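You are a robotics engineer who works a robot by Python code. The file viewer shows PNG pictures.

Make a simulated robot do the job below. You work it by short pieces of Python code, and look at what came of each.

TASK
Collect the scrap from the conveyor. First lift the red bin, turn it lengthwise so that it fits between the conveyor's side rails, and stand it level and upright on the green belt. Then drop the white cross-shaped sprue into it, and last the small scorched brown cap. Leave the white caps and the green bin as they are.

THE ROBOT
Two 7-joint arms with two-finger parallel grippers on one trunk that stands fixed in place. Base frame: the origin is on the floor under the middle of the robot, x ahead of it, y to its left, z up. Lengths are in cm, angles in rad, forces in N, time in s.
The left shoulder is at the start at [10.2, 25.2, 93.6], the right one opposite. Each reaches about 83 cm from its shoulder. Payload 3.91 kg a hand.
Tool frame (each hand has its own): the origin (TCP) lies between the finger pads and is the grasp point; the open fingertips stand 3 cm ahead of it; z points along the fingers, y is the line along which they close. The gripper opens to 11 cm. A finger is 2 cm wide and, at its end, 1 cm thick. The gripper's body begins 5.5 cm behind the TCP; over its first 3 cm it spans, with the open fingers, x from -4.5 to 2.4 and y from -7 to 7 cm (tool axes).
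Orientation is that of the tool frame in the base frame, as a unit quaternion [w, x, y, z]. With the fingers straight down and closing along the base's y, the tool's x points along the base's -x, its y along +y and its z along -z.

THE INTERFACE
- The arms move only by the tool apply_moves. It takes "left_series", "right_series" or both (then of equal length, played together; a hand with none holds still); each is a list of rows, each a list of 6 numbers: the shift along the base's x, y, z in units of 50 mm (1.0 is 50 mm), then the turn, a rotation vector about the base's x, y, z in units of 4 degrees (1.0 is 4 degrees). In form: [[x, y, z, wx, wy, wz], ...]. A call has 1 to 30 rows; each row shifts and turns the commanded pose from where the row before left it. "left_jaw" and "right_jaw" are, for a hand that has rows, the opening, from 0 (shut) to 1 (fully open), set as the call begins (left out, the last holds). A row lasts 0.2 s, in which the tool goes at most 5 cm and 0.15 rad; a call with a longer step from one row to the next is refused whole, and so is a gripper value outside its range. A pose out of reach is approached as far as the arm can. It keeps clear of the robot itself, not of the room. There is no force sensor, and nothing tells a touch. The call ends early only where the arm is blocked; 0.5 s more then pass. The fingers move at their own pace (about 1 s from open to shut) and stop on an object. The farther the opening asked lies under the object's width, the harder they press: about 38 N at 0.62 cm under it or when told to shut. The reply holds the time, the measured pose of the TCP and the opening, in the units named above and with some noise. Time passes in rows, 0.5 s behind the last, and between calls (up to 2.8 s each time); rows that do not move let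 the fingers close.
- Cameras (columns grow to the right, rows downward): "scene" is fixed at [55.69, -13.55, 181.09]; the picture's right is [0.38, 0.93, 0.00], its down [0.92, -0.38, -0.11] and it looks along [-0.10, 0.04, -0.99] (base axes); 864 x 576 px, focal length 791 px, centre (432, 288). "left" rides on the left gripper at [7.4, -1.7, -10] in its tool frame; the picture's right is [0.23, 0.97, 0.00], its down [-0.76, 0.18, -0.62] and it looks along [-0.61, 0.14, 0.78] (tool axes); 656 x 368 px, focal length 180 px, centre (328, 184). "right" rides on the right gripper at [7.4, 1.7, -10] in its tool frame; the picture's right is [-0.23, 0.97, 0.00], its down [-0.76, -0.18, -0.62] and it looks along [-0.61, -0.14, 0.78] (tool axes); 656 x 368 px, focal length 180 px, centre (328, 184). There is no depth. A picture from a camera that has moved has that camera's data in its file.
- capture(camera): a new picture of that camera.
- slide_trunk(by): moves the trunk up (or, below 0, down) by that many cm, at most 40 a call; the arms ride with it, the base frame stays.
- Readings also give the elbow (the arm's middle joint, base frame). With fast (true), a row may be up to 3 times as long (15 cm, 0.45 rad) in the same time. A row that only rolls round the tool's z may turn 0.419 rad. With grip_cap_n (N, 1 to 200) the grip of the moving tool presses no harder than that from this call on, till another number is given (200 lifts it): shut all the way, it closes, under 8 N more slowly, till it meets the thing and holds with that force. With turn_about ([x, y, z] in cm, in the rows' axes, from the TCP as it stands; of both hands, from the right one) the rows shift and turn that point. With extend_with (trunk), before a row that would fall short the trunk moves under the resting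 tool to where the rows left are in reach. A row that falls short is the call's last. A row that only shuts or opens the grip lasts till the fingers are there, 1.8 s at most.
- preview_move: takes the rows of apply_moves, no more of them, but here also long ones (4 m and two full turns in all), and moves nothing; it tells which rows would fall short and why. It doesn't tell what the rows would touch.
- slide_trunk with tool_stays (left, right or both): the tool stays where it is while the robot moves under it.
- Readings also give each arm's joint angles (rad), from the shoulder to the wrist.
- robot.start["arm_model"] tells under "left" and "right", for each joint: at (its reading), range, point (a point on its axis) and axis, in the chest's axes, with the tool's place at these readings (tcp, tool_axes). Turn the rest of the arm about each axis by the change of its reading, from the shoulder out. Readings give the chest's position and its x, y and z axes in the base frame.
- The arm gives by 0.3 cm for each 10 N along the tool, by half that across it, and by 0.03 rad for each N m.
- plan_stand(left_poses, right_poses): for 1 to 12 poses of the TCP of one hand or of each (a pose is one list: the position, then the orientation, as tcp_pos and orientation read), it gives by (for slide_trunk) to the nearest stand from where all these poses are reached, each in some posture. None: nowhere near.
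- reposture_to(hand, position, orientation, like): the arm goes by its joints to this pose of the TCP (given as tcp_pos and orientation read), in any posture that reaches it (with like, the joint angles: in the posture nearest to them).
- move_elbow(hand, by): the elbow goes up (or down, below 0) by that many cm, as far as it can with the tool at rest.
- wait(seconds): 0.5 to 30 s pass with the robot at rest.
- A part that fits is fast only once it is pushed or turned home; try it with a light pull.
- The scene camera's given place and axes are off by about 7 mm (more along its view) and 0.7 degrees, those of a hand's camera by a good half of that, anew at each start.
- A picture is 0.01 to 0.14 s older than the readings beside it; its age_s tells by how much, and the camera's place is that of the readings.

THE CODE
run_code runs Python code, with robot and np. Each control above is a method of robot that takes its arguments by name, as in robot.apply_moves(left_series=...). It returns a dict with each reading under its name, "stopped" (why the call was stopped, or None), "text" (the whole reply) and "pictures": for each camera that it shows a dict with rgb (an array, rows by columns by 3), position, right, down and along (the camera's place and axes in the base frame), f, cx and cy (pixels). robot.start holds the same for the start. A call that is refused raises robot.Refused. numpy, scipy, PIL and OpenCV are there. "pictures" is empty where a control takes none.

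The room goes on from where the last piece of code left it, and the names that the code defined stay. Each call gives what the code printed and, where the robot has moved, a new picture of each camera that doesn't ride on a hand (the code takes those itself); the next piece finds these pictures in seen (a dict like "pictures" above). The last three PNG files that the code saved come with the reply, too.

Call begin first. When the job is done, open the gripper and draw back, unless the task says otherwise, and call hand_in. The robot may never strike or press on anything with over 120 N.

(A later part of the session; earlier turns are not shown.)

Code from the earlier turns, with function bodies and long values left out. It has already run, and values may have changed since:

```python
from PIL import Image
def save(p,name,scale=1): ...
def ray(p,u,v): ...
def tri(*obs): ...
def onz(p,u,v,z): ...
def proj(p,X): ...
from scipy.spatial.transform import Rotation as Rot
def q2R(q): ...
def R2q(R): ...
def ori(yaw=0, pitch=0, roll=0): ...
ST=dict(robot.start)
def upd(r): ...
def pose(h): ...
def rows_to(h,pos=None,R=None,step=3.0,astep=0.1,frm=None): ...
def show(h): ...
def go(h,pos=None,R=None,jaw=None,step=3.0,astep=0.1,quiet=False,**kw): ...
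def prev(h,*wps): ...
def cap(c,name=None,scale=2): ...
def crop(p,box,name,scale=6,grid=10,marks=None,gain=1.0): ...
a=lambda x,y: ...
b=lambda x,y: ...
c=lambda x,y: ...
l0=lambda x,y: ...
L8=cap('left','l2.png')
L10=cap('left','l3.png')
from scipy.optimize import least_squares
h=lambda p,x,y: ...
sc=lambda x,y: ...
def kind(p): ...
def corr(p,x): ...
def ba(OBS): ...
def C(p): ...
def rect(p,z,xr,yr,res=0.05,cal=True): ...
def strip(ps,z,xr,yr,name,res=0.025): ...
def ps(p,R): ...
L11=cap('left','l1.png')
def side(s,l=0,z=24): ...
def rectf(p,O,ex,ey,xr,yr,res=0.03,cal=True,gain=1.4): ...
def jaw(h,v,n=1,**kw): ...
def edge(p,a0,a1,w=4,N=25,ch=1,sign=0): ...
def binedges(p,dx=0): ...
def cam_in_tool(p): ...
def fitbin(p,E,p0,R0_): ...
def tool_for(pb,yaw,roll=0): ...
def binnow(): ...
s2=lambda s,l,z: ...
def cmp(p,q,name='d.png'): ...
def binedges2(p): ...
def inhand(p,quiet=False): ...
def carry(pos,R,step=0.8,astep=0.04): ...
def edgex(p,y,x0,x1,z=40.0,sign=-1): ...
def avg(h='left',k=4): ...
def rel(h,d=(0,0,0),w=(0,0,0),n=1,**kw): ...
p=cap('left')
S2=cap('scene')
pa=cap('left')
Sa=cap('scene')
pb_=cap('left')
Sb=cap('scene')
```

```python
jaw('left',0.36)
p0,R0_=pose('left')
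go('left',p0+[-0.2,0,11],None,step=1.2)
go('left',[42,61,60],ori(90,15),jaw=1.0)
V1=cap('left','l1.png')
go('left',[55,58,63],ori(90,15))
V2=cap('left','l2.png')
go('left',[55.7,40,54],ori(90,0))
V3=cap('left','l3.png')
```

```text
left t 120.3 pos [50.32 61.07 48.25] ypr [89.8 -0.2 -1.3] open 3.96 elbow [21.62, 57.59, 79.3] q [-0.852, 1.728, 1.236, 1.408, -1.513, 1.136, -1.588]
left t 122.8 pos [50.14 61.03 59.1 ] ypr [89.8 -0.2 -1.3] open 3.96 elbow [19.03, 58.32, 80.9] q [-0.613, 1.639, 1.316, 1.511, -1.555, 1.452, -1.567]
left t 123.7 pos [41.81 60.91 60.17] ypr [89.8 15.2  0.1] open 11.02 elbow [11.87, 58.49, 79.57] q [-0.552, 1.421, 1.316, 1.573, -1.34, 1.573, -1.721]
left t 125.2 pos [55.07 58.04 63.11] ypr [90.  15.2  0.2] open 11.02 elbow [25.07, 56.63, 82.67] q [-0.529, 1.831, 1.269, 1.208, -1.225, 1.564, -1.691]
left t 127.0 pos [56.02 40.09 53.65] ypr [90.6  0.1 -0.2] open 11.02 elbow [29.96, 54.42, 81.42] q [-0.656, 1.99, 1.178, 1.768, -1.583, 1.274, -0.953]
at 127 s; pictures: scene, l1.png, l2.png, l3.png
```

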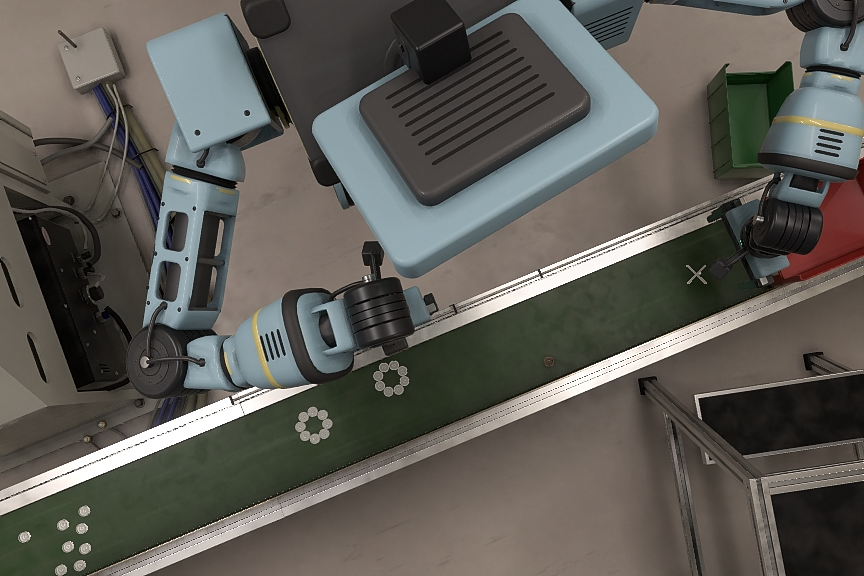

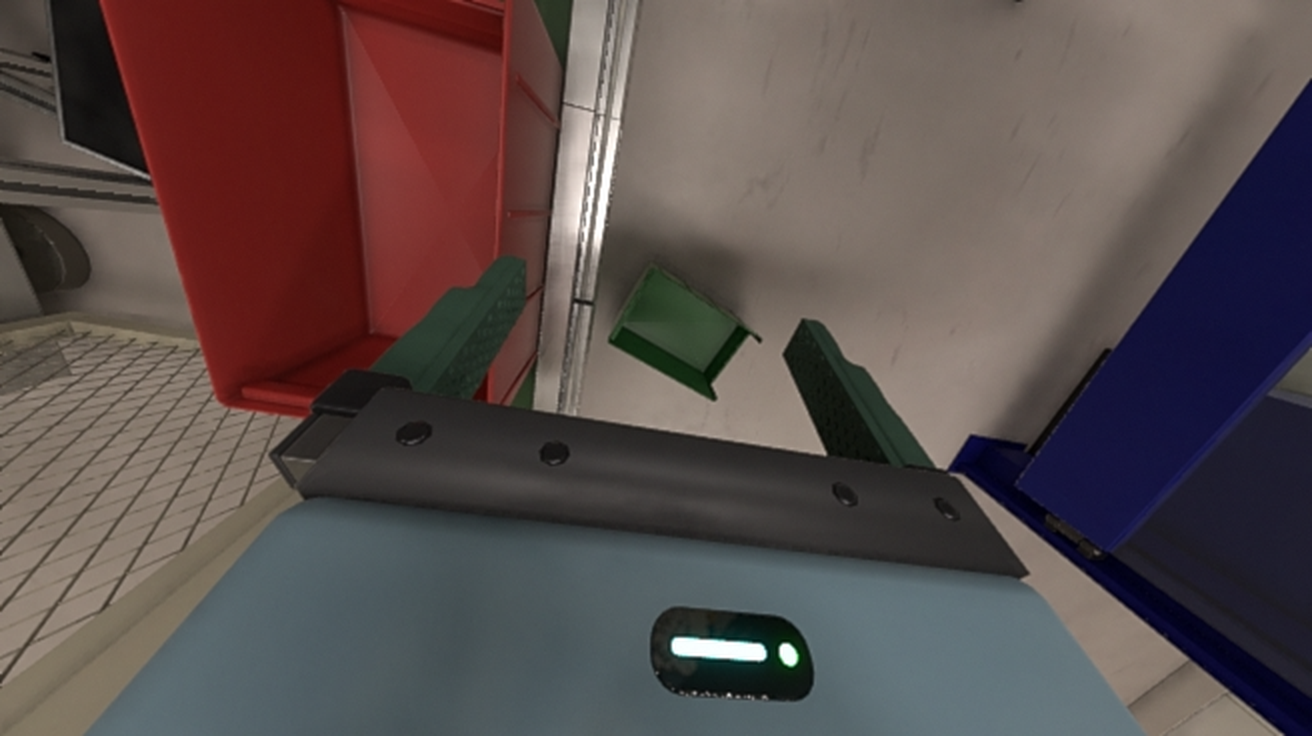

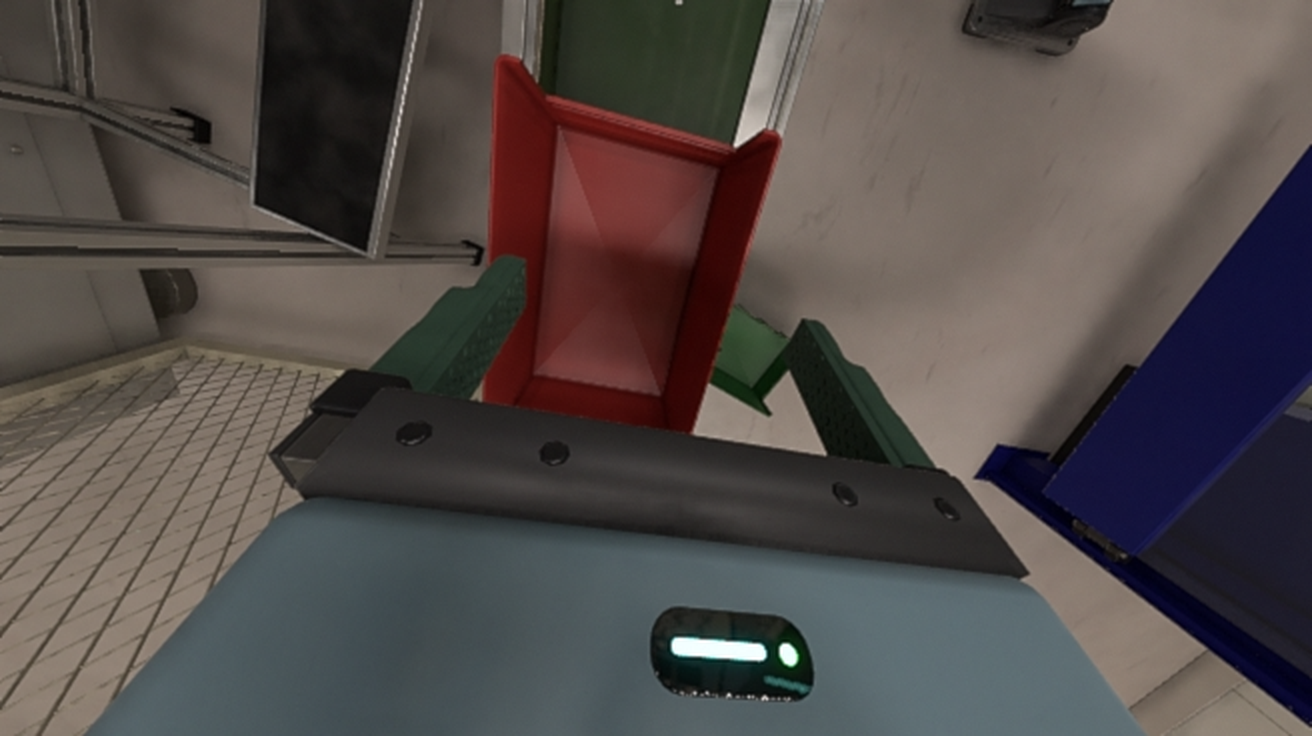

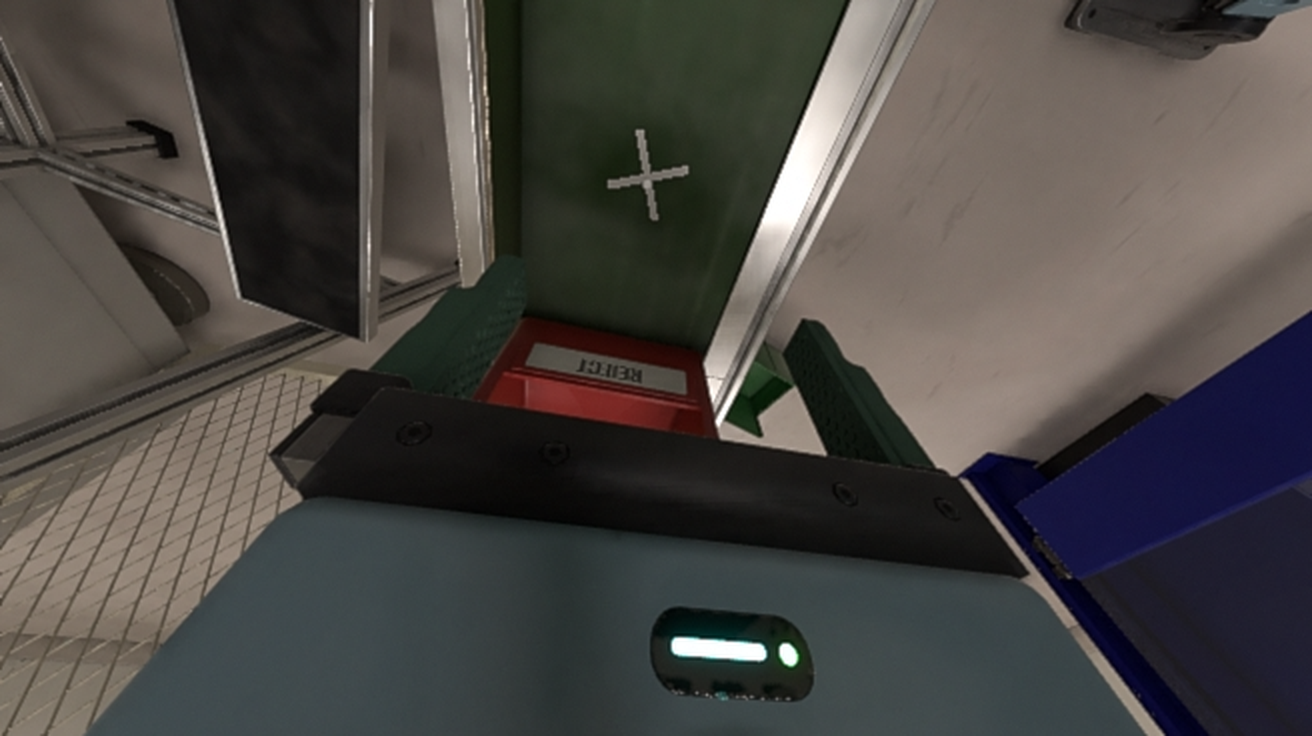

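```python
Image.fromarray(np.hstack([rectf(V1,[0,0,40],[1,0,0],[0,1,0],(45,56),(45,76),0.035),rectf(V1,[0,0,52.45],[1,0,0],[0,1,0],(48,67),(45,76),0.035),rectf(V2,[0,0,52.45],[1,0,0],[0,1,0],(48,67),(45,76),0.035)])).save('a.png')
Image.fromarray(np.hstack([rectf(p,[0,0,40.3],[1,0,0],[0,1,0],(53,63),(33,42),0.022) for p in (V3,L8,L11)])).save('b.png')
print('stem tip',tri((C(L8),480/2,39/2),(C(L11),227/2,421/2)))
print([C(p)['position'].round(1) for p in (V3,L8,L11)])
```

```text
stem tip (array([57.56, 37.38, 41.64]), [0.01, 0.01])
[array([57.8, 33. , 63.7]), array([49.1, 40.8, 64. ]), array([24.5, 46.8, 58.2])]
at 127 s; pictures: a.png, b.png
```

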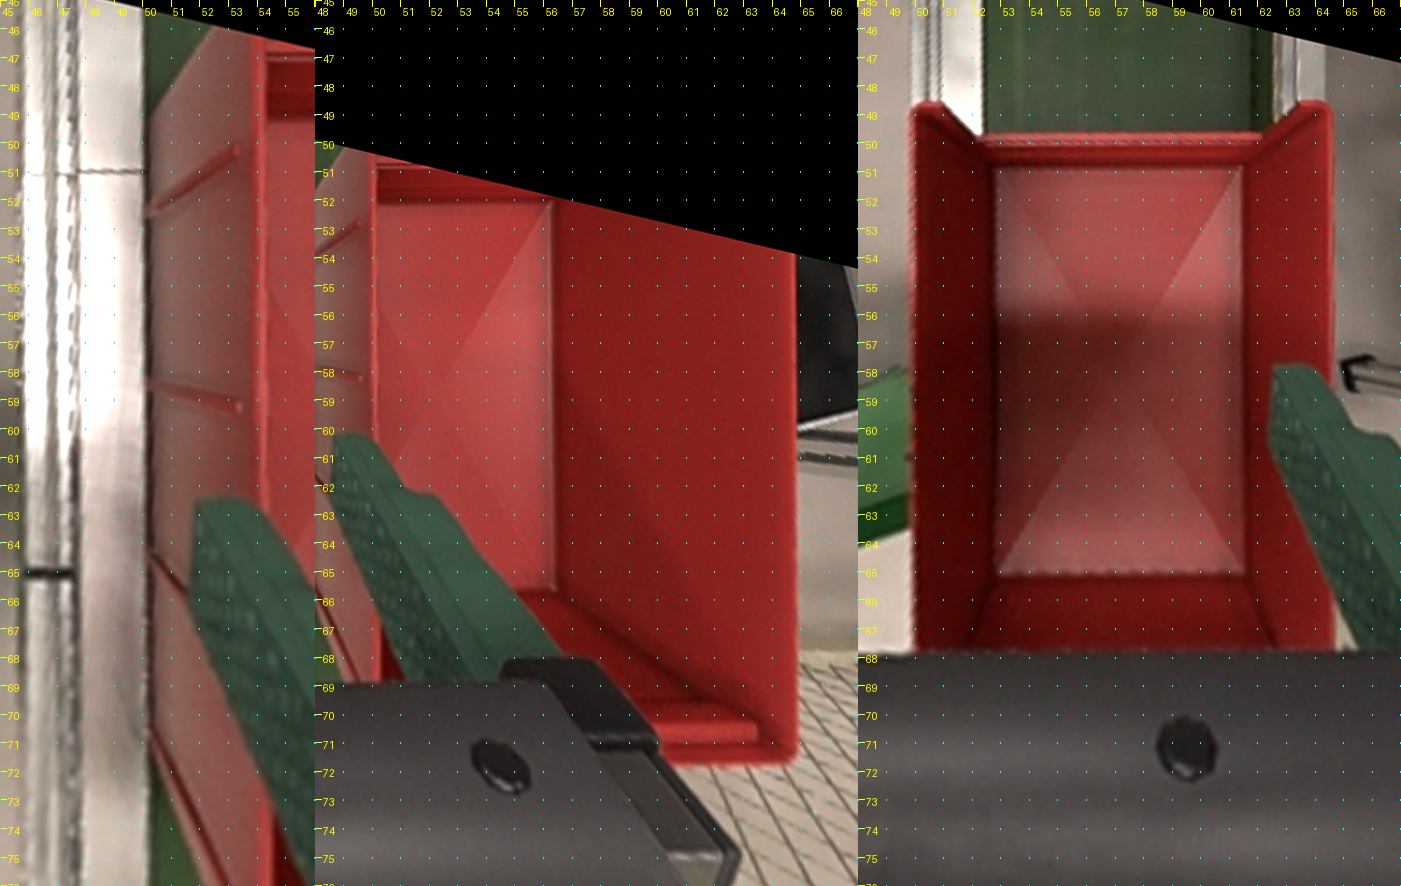

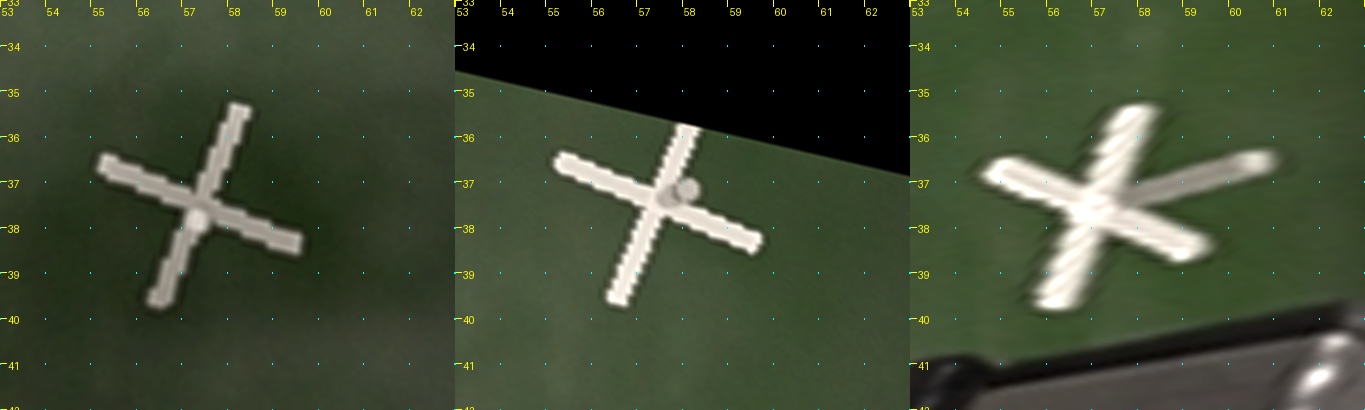

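```python
SP=np.array([57.47,37.45,40.0])
go('left',SP+[0,0,7.0],ori(90),jaw=0.27,step=1.5)
avg(k=2);show('left')
V4=cap('left','l1.png')
crop(C(V4),(280,80,390,200),'a.png',7,marks=[SP+[0,0,0.4],SP+[0,0,2.0]],gain=1.3)
Image.fromarray(rectf(V4,[0,0,40.3],[1,0,0],[0,1,0],(53,63),(33,42),0.022)).save('b.png')
```

```text
left t 128.4 pos [57.27 37.54 47.24] ypr [89.7 -0.1 -0.1] open 2.98 elbow [33.39, 52.05, 79.43] q [-0.784, 2.119, 1.147, 1.672, -1.628, 1.138, -0.911]
left t 129.4 pos [57.265 37.515 47.285] ypr [89.6 -0.1 -0.1] open 2.98 elbow [33.39, 52.05, 79.43] q [-0.784, 2.117, 1.147, 1.674, -1.628, 1.138, -0.913]
at 129 s; pictures: scene, l1.png, a.png, b.png
```

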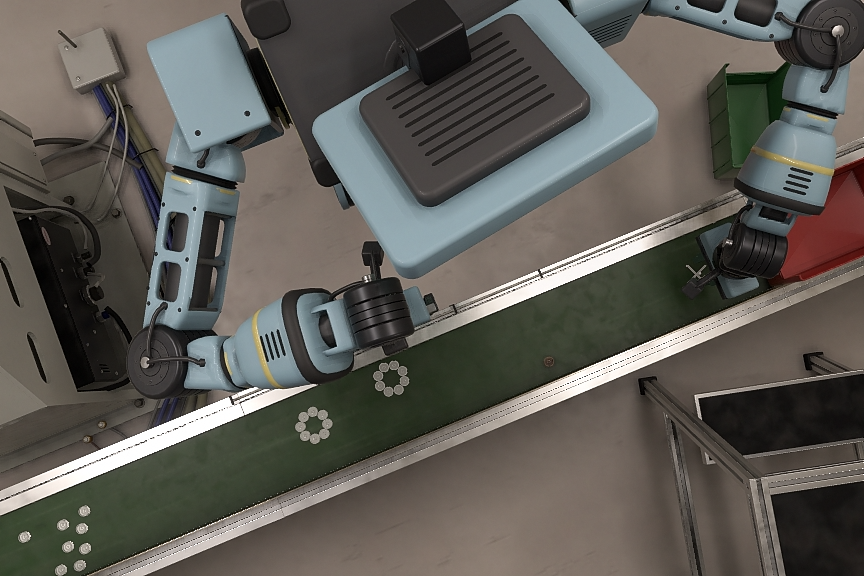

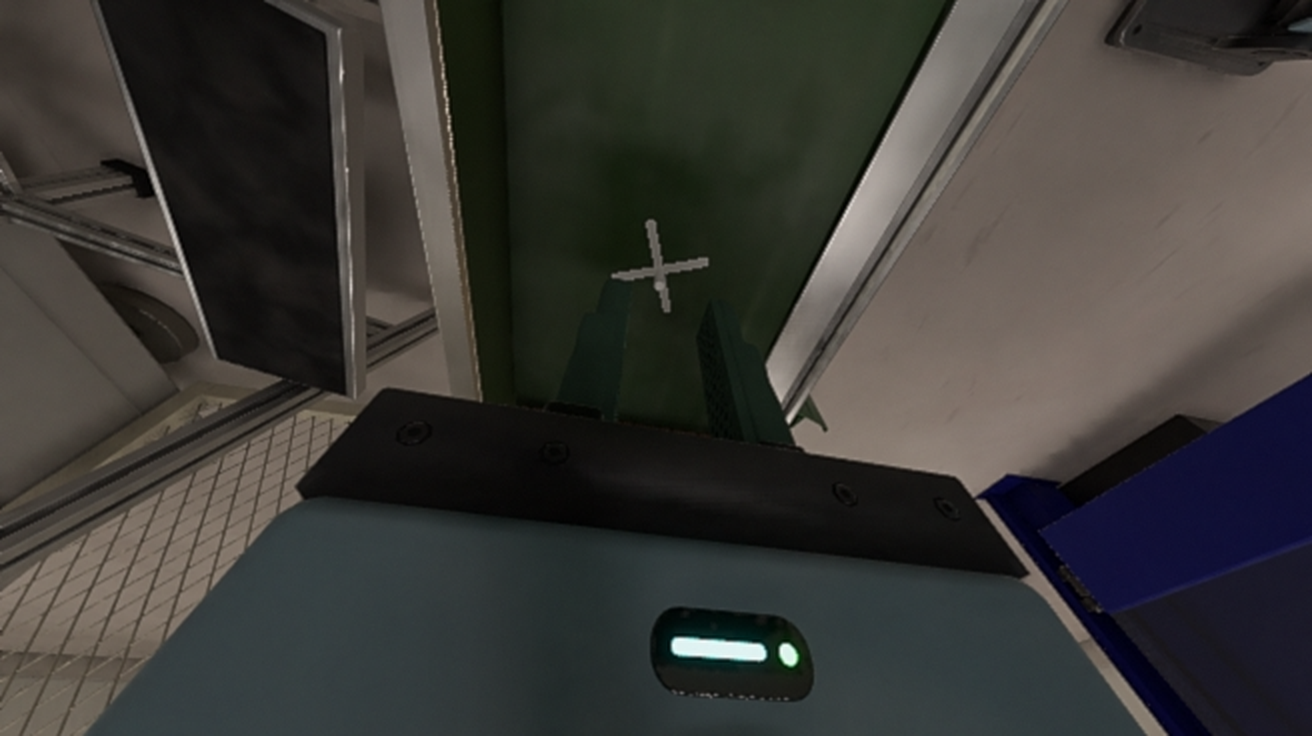

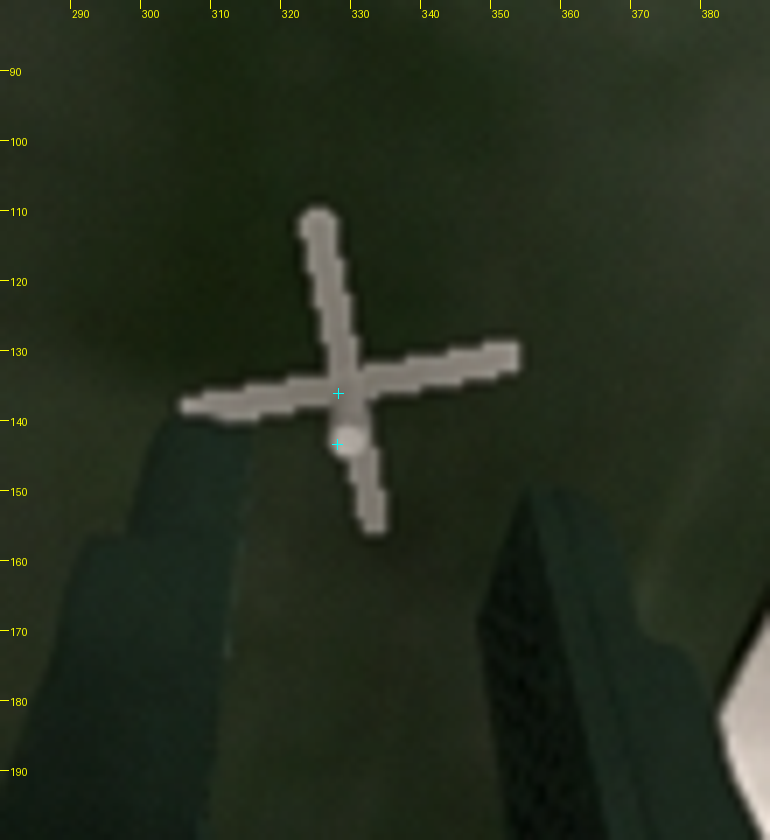

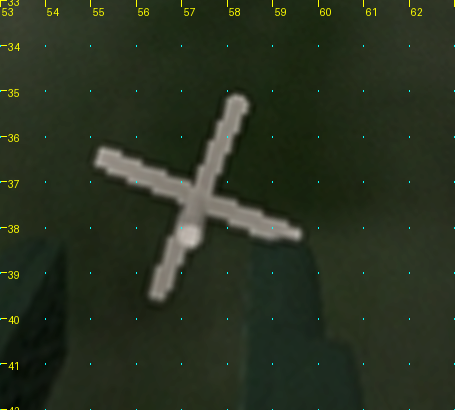

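```python
def toolpt(p,u_,v_,y):
    pt,Rt=cam_in_tool(p);o,d=ray(C(p),u_,v_);o=Rt.inv().apply(o-pt);d=Rt.inv().apply(d)
    return (o+d*(y-o[1])/d[1]).round(2)
print(toolpt(V4,355.7,149.6,1.49),toolpt(V4,348.3,168.6,1.49))
SP=np.array([57.38,37.4,40.0])
go('left',SP+[0,0,4.6],ori(90),step=0.7,quiet=True);avg(k=2);show('left')
p,_=pose('left');rel('left',SP+[0,0,3.65]-p,n=3);avg(k=2);show('left')
V5=cap('left')
crop(C(V5),(280,100,390,220),'a.png',7,marks=[SP+[0,0,0.4],SP+[0,0,2.0]],gain=1.6)
```

```text
[1.35 1.49 2.32] [-0.55  1.49  2.49]
left t 131.7 pos [57.36  37.26  44.495] ypr [90.2  0.   0. ] open 2.98 elbow [34.08, 51.83, 77.76] q [-0.852, 2.149, 1.154, 1.628, -1.653, 1.089, -0.904]
left t 133.7 pos [57.36  37.46  43.675] ypr [90.2  0.   0. ] open 2.98 elbow [34.43, 51.27, 77.64] q [-0.866, 2.157, 1.147, 1.609, -1.655, 1.07, -0.909]
at 134 s; pictures: scene, a.png
```

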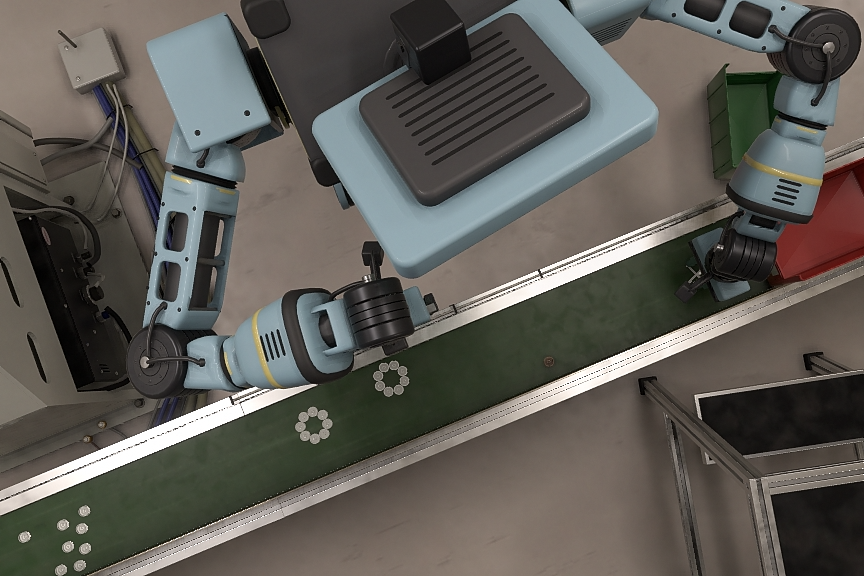

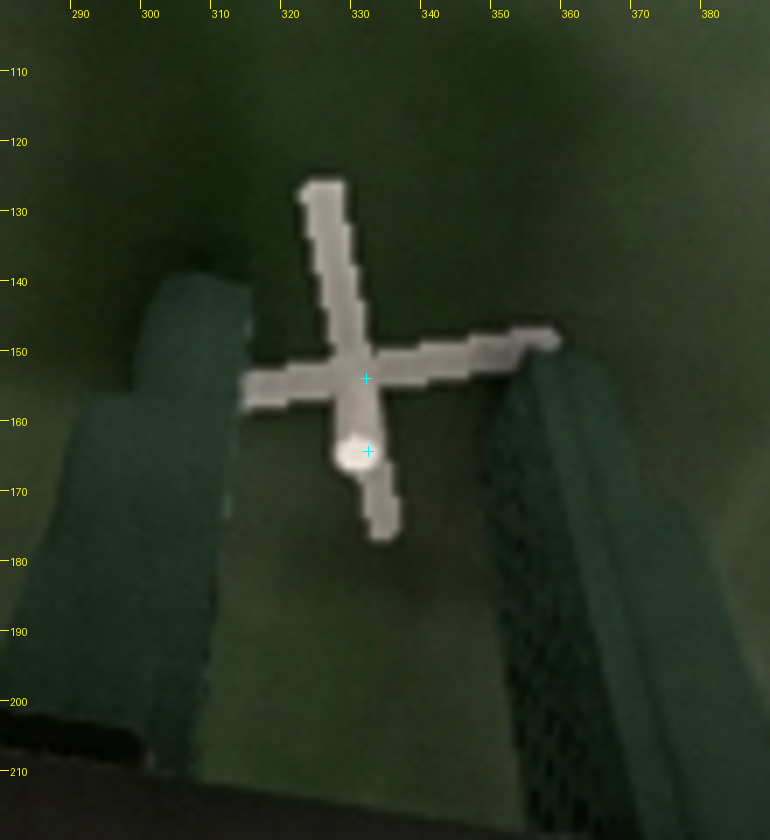

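```python
jaw('left',0.0,n=3,grip_cap_n=20)
V6=cap('left')
rel('left',(0,0,3),n=6);show('left')
V7=cap('left','l1.png')
crop(V6,(280,100,390,220),'a.png',6,gain=1.6)
crop(V7,(280,100,390,220),'b.png',6,gain=1.6)
```

```text
left t 135.6 pos [57.35 37.47 43.68] ypr [90.2 -0.2  0.2] open 0.36 elbow [34.55, 51.62, 77.77] q [-0.866, 2.161, 1.145, 1.606, -1.649, 1.075, -0.911]
left t 137.2 pos [57.39 37.42 46.56] ypr [90.2 -0.1  0.2] open 0.36 elbow [33.73, 52.05, 78.96] q [-0.798, 2.129, 1.145, 1.656, -1.627, 1.131, -0.908]
at 137 s; pictures: scene, l1.png, a.png, b.png
```

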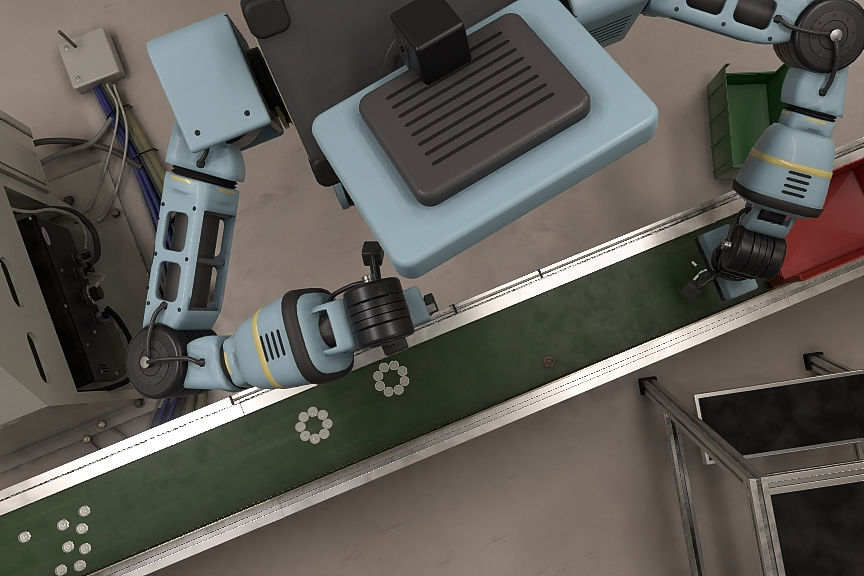

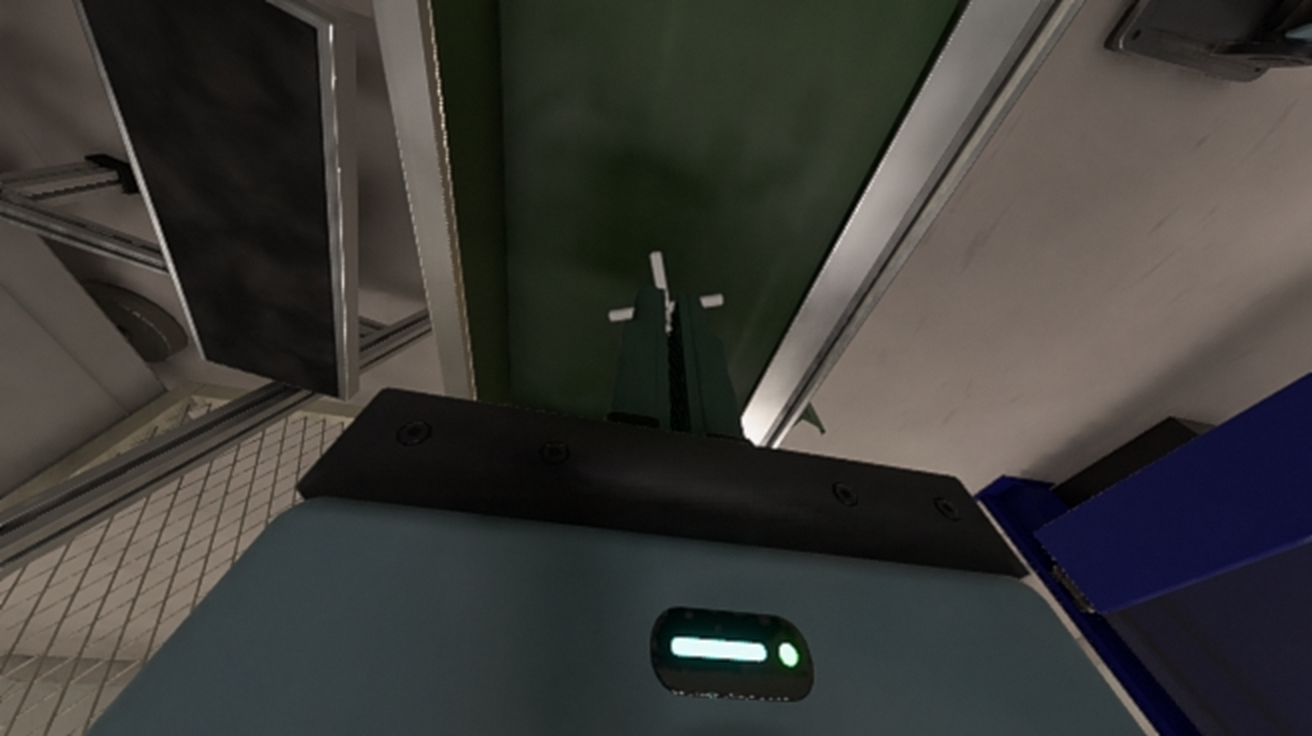

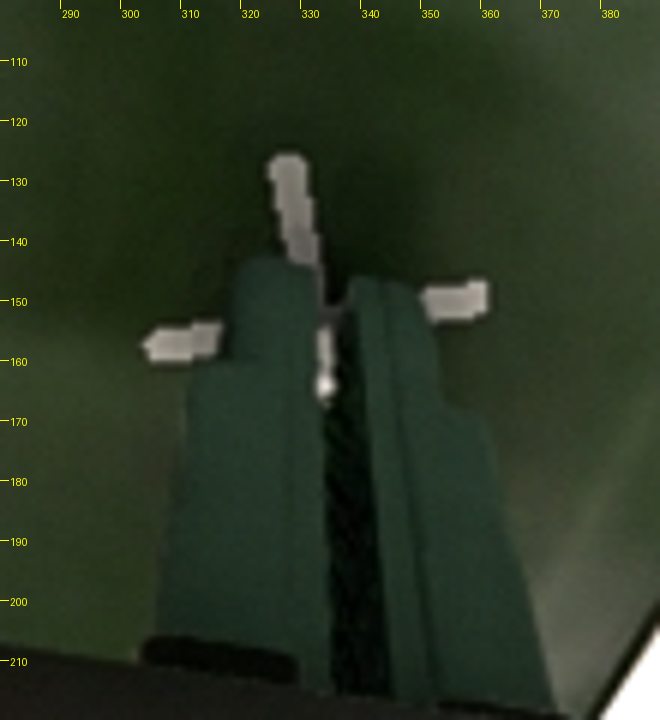

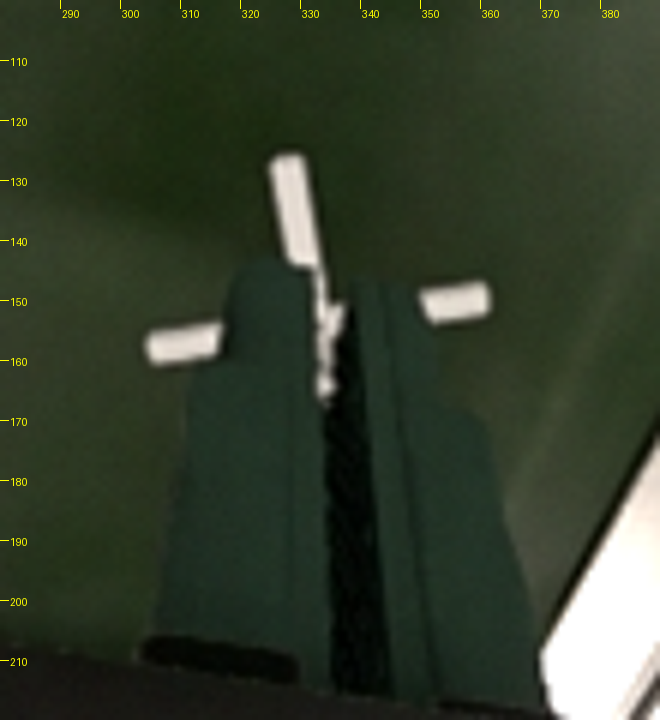

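```python
R90=ori(90)
r=prev('left',([57.4,37.5,54],R90),([57.4,60,54],R90),([57.4,60,48.6],R90))
assert 'every row' in r['text']
go('left',[57.4,37.5,54],R90,step=1.0);assert ST['left_opening']>0.2
go('left',[57.4,60,54],R90,step=1.0);assert ST['left_opening']>0.2
go('left',[57.4,60,48.6],R90,step=0.8);assert ST['left_opening']>0.2
V8=cap('left','l1.png')
```

```text
5 every row is in reach
left t 139.3 pos [57.49 37.44 54.07] ypr [89.7  0.1 -0.2] open 0.36 elbow [31.99, 53.07, 81.75] q [-0.658, 2.072, 1.189, 1.738, -1.567, 1.279, -0.918]
left t 144.4 pos [57.3  60.06 53.95] ypr [89.8 -0.  -0.2] open 0.36 elbow [27.54, 55.69, 81.09] q [-0.717, 1.922, 1.213, 1.189, -1.436, 1.293, -1.628]
left t 146.1 pos [57.43 59.92 48.71] ypr [90.3 -0.1  0.1] open 0.36 elbow [29.11, 55.09, 79.0] q [-0.799, 1.96, 1.176, 1.143, -1.4, 1.185, -1.635]
at 146 s; pictures: scene, l1.png
```

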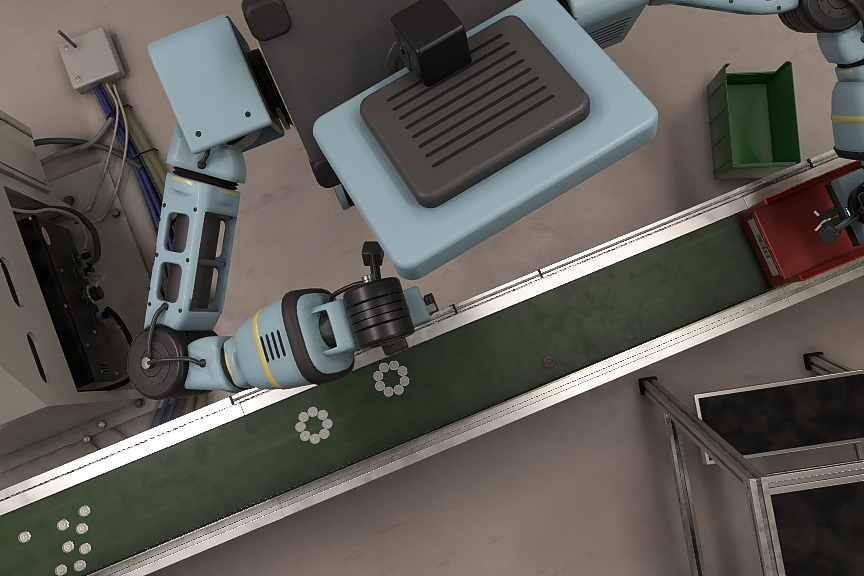

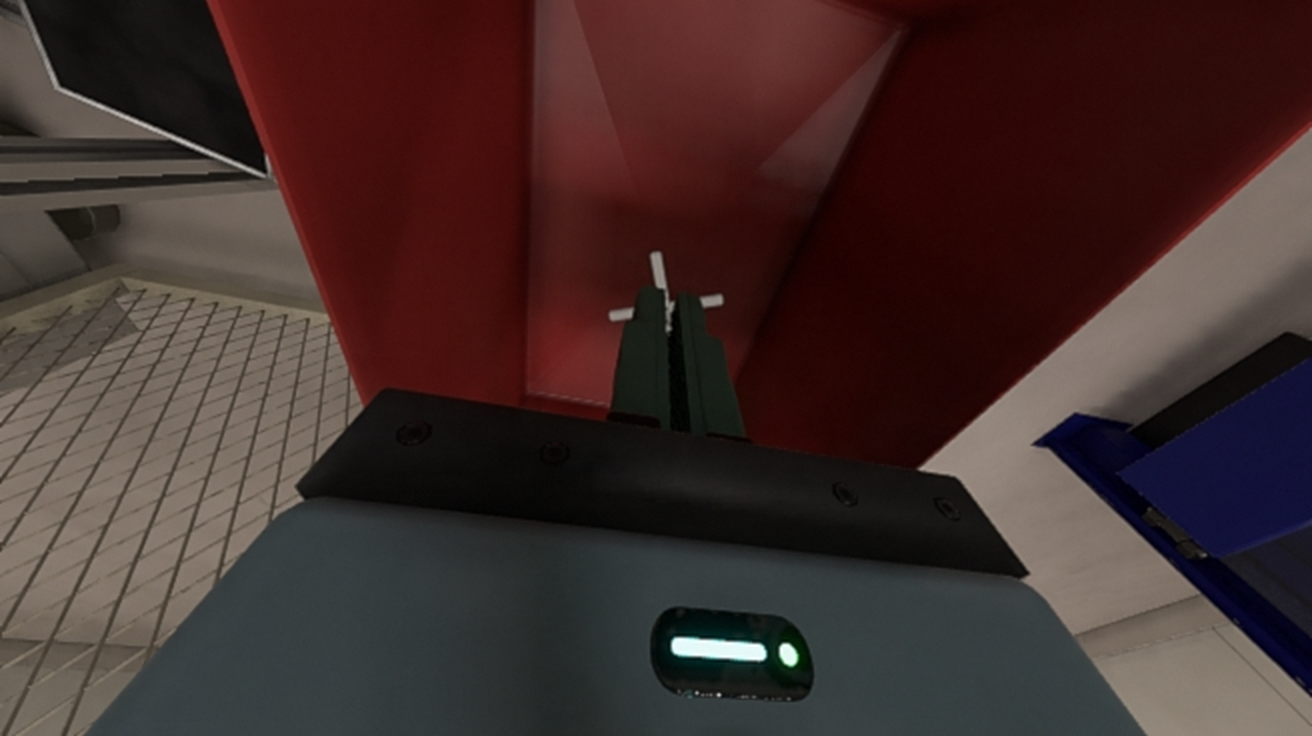

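```python
jaw('left',0.3,n=3)
V9=cap('left','l1.png')
go('left',[57.4,60,60],R90,step=1.5)
V10=cap('left','l2.png')
prev('left',([57.4,40,60],ori(70)),([60,10,55],ori(10)),([61.5,6.8,48],ori(0)),([61.5,6.8,43.2],ori(0)))
```

```text
left t 147.3 pos [57.46 59.91 48.76] ypr [90.3 -0.1  0.1] open 3.38 elbow [29.11, 55.09, 79.0] q [-0.798, 1.96, 1.176, 1.141, -1.398, 1.185, -1.635]
left t 149.3 pos [57.45 60.08 60.02] ypr [89.8 -0.1  0.1] open 3.38 elbow [26.92, 56.11, 82.07] q [-0.585, 1.888, 1.258, 1.229, -1.471, 1.461, -1.611]
9 left hand would fall short: row 7, 8, 9 (row 7: joint 2 at its end (1 is at the shoulder); short by 5.0 cm and 0.175 rad; another posture of the arm reaches the last pose; with extend_with the robot looks for a place from which the rows are in reach)
at 149 s; pictures: scene, l1.png, l2.png
```

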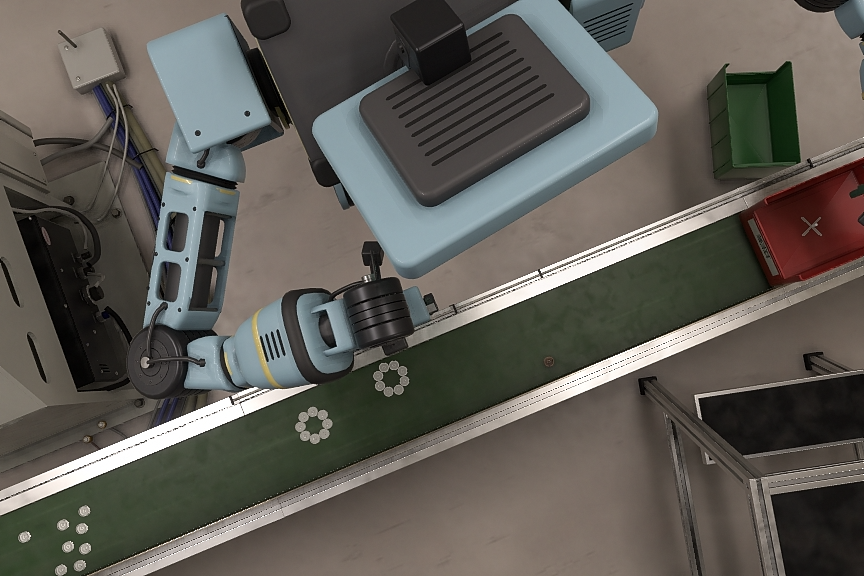

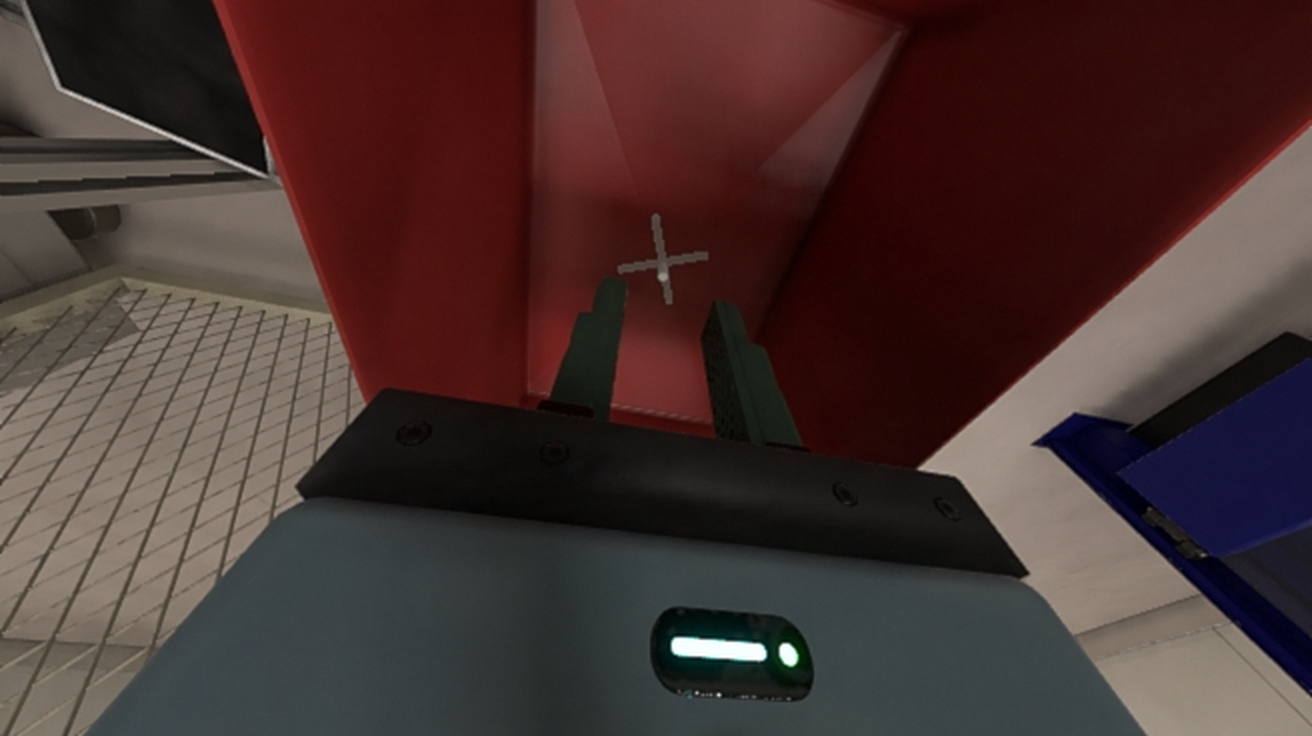

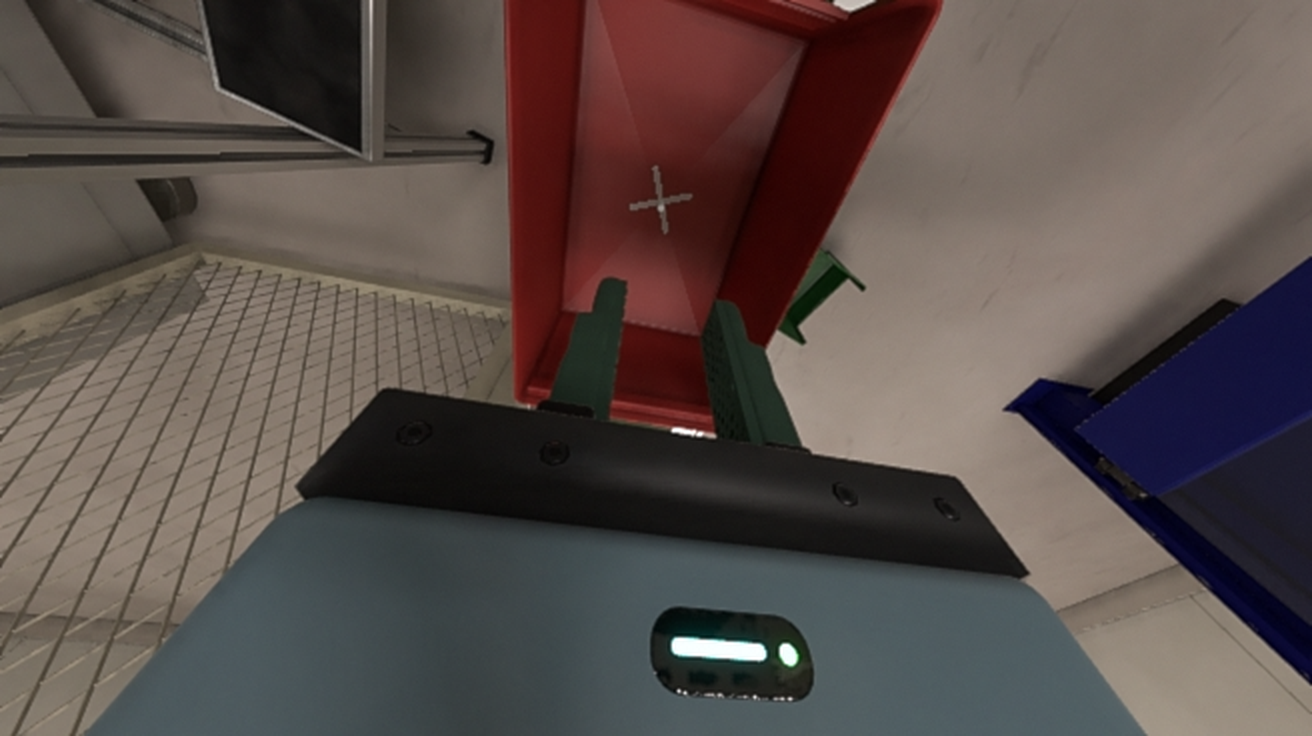

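```python
AM=robot.start['arm_model']['left']
def fk(q,full=False):
    Rc=np.array(ST['chest axes']).T;pc=np.array(ST['chest position'])
    T=np.eye(4);pts=[]
    for i in range(7):
        ax=np.array(AM['axis'][i]);ax=ax/np.linalg.norm(ax);pt=np.array(AM['point'][i])
        pts.append(pc+Rc@(T[:3,:3]@pt+T[:3,3]))
        Ri=Rot.from_rotvec(ax*(q[i]-AM['at'][i])).as_matrix();Ti=np.eye(4);Ti[:3,:3]=Ri;Ti[:3,3]=pt-Ri@pt;T=T@Ti
    p=pc+Rc@(T[:3,:3]@np.array(AM['tcp'])+T[:3,3]);R=Rot.from_matrix(Rc@T[:3,:3]@np.array(AM['tool_axes']).T)
    return (p,R,pts) if full else (p,R)
print(fk(ST['left_joint angles'])[0],pose('left')[0])
RG=np.array(AM['range'])
def ik(p,R,q0,w=0.3):
    def res(q):
        a_,b_=fk(q);return np.r_[a_-p,30*(b_*R.inv()).as_rotvec(),w*(q-q0)]
    s=least_squares(res,np.clip(q0,RG[:,0]+.06,RG[:,1]-.06),bounds=(RG[:,0]+.05,RG[:,1]-.05))
    return s.x,np.linalg.norm(s.fun[:6])
q=np.array([2.1,0.7,-1.2,1.6,-1.6,1.6,-1.7])
for p_,R_ in (([55,25,62],ori(20)),([60,10,55],ori(5)),([61.5,6.8,43.2],ori(0)),([61.5,6.8,54],ori(0)),([57.4,25,54],ori(45)),([57.4,40,54],ori(90)),([57.4,55,54],ori(90)),([57.4,55,48.6],ori(90))):
    q,e=ik(np.array(p_),R_,q);print(p_,q.round(2),round(e,2),fk(q,True)[2][3].round(0))
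```

```text
[57.37654166 60.19691381 60.08273851] [57.45 60.08 60.02]
[55, 25, 62] [ 2.13  0.89 -1.25  1.94 -1.67  1.74 -1.77] 0.0 [37. 49. 76.]
[60, 10, 55] [ 2.1   0.43 -1.39  1.6  -1.82  1.64 -1.92] 0.0 [44. 37. 73.]
[61.5, 6.8, 43.2] [ 1.96  0.28 -1.5   1.32 -1.95  1.43 -2.09] 0.0 [44. 32. 68.]
[61.5, 6.8, 54] [ 2.1   0.33 -1.41  1.47 -1.83  1.61 -2.03] 0.0 [45. 33. 73.]
[57.4, 25, 54] [ 2.01  0.84 -1.32  1.82 -1.81  1.6  -1.41] 0.0 [37. 48. 73.]
[57.4, 40, 54] [ 1.96  1.12 -1.26  1.71 -1.75  1.53 -1.  ] 0.0 [30. 54. 75.]
[57.4, 55, 54] [ 1.96  1.24 -1.24  1.38 -1.69  1.48 -1.45] 0.0 [27. 56. 76.]
[57.4, 55, 48.6] [ 1.87  1.2  -1.27  1.32 -1.7   1.36 -1.46] 0.0 [27. 55. 74.]
at 149 s; pictures: none, as the robot has not moved
```

```python
go('left',[54,38,66],ori(50),step=2.5)
q0=np.array(ST['left_joint angles']);pT=np.array([54,32,66.]);RT=ori(35)
q1,e=ik(pT,RT,np.array([2.1,1.0,-1.2,1.9,-1.65,1.75,-1.4]));print(q1.round(2),e)
path=[fk(q0+(q1-q0)*f,True) for f in np.linspace(0,1,9)]
for p_,R_,pts in path: print(p_.round(1),pts[3].round(0))
assert min(p_[2] for p_,_,_ in path)>58
r=upd(robot.reposture_to(hand='left',position=list(pT),orientation=R2q(RT),like=list(map(float,q1))));print(r['stopped']);show('left')
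prev('left',([60,10,55],ori(10,10)),([61.5,6.8,48],ori(0)),([61.5,6.8,43.2],ori(0)))
```

```text
left t 151.8 pos [53.73 37.76 66.24] ypr [50.3 -0.2  0.1] open 3.38 elbow [28.25, 55.17, 84.43] q [-0.414, 1.943, 1.29, 1.909, -1.44, 1.576, -1.571]
[ 2.16  1.06 -1.16  1.95 -1.58  1.82 -1.66] 0.001151431188881001
[53.7 37.9 66. ] [28. 55. 85.]
[51.5 44.3 67.7] [24. 57. 86.]
[48.8 48.5 67.7] [20. 58. 85.]
[46.9 50.2 66.1] [17. 58. 82.]
[46.5 49.1 63.9] [17. 58. 78.]
[47.8 45.7 62.3] [19. 58. 75.]
[49.9 41.  62.1] [23. 57. 74.]
[52.2 36.1 63.4] [28. 55. 74.]
[54. 32. 66.] [33. 53. 77.]
None
left t 157.9 pos [53.92 32.07 65.85] ypr [35.1  0.3 -0. ] open 3.38 elbow [32.66, 52.56, 76.95] q [2.126, 1.052, -1.115, 1.951, -1.595, 1.836, -1.66]
5 every row is in reach
at 158 s; pictures: scene
```

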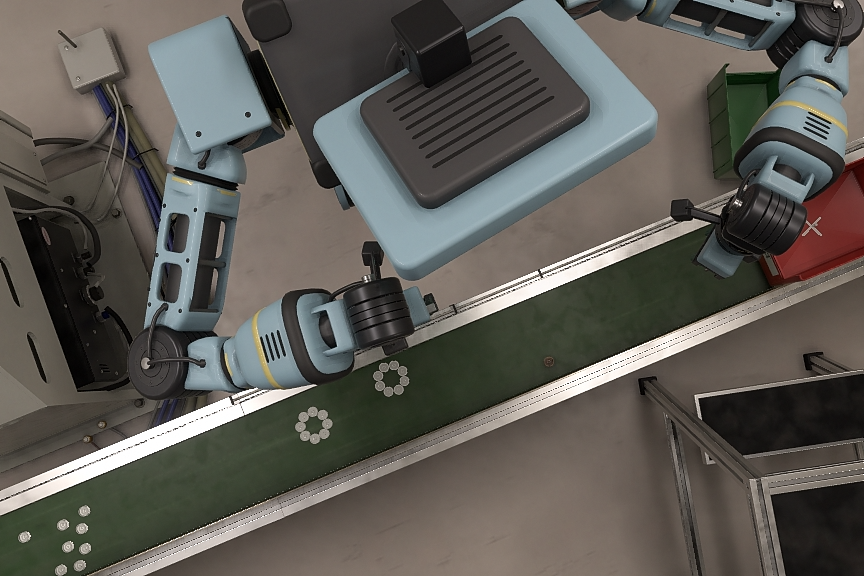

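```python
go('left',[60,16,52],ori(5),jaw=0.45,step=2.5)
W1=cap('left')
go('left',[61.5,6.8,49],ori(0),step=1.5)
W2=cap('left','l1.png')
print(C(W1)['position'],C(W2)['position'])
Image.fromarray(np.vstack([np.hstack([rectf(p,[0,0,z],[1,0,0],[0,1,0],(58,66),(3,10),0.02,gain=2) for p in (W1,W2,L10)]) for z in (40,41.2)])).save('a.png')
```

```text
left t 160.0 pos [60.19 15.79 52.06] ypr [ 5.2 -0.1  0.2] open 4.94 elbow [41.91, 40.79, 70.23] q [1.995, 0.567, -1.314, 1.644, -1.887, 1.637, -2.028]
left t 161.8 pos [61.52  6.8  49.09] ypr [ 0.  -0.1  0. ] open 4.94 elbow [44.16, 32.25, 68.68] q [1.99, 0.309, -1.375, 1.428, -1.946, 1.588, -2.065]
[53.01914056 13.33263423 62.13637783] [54.16669248  5.04963007 59.0671881 ]
at 162 s; pictures: scene, l1.png, a.png
```

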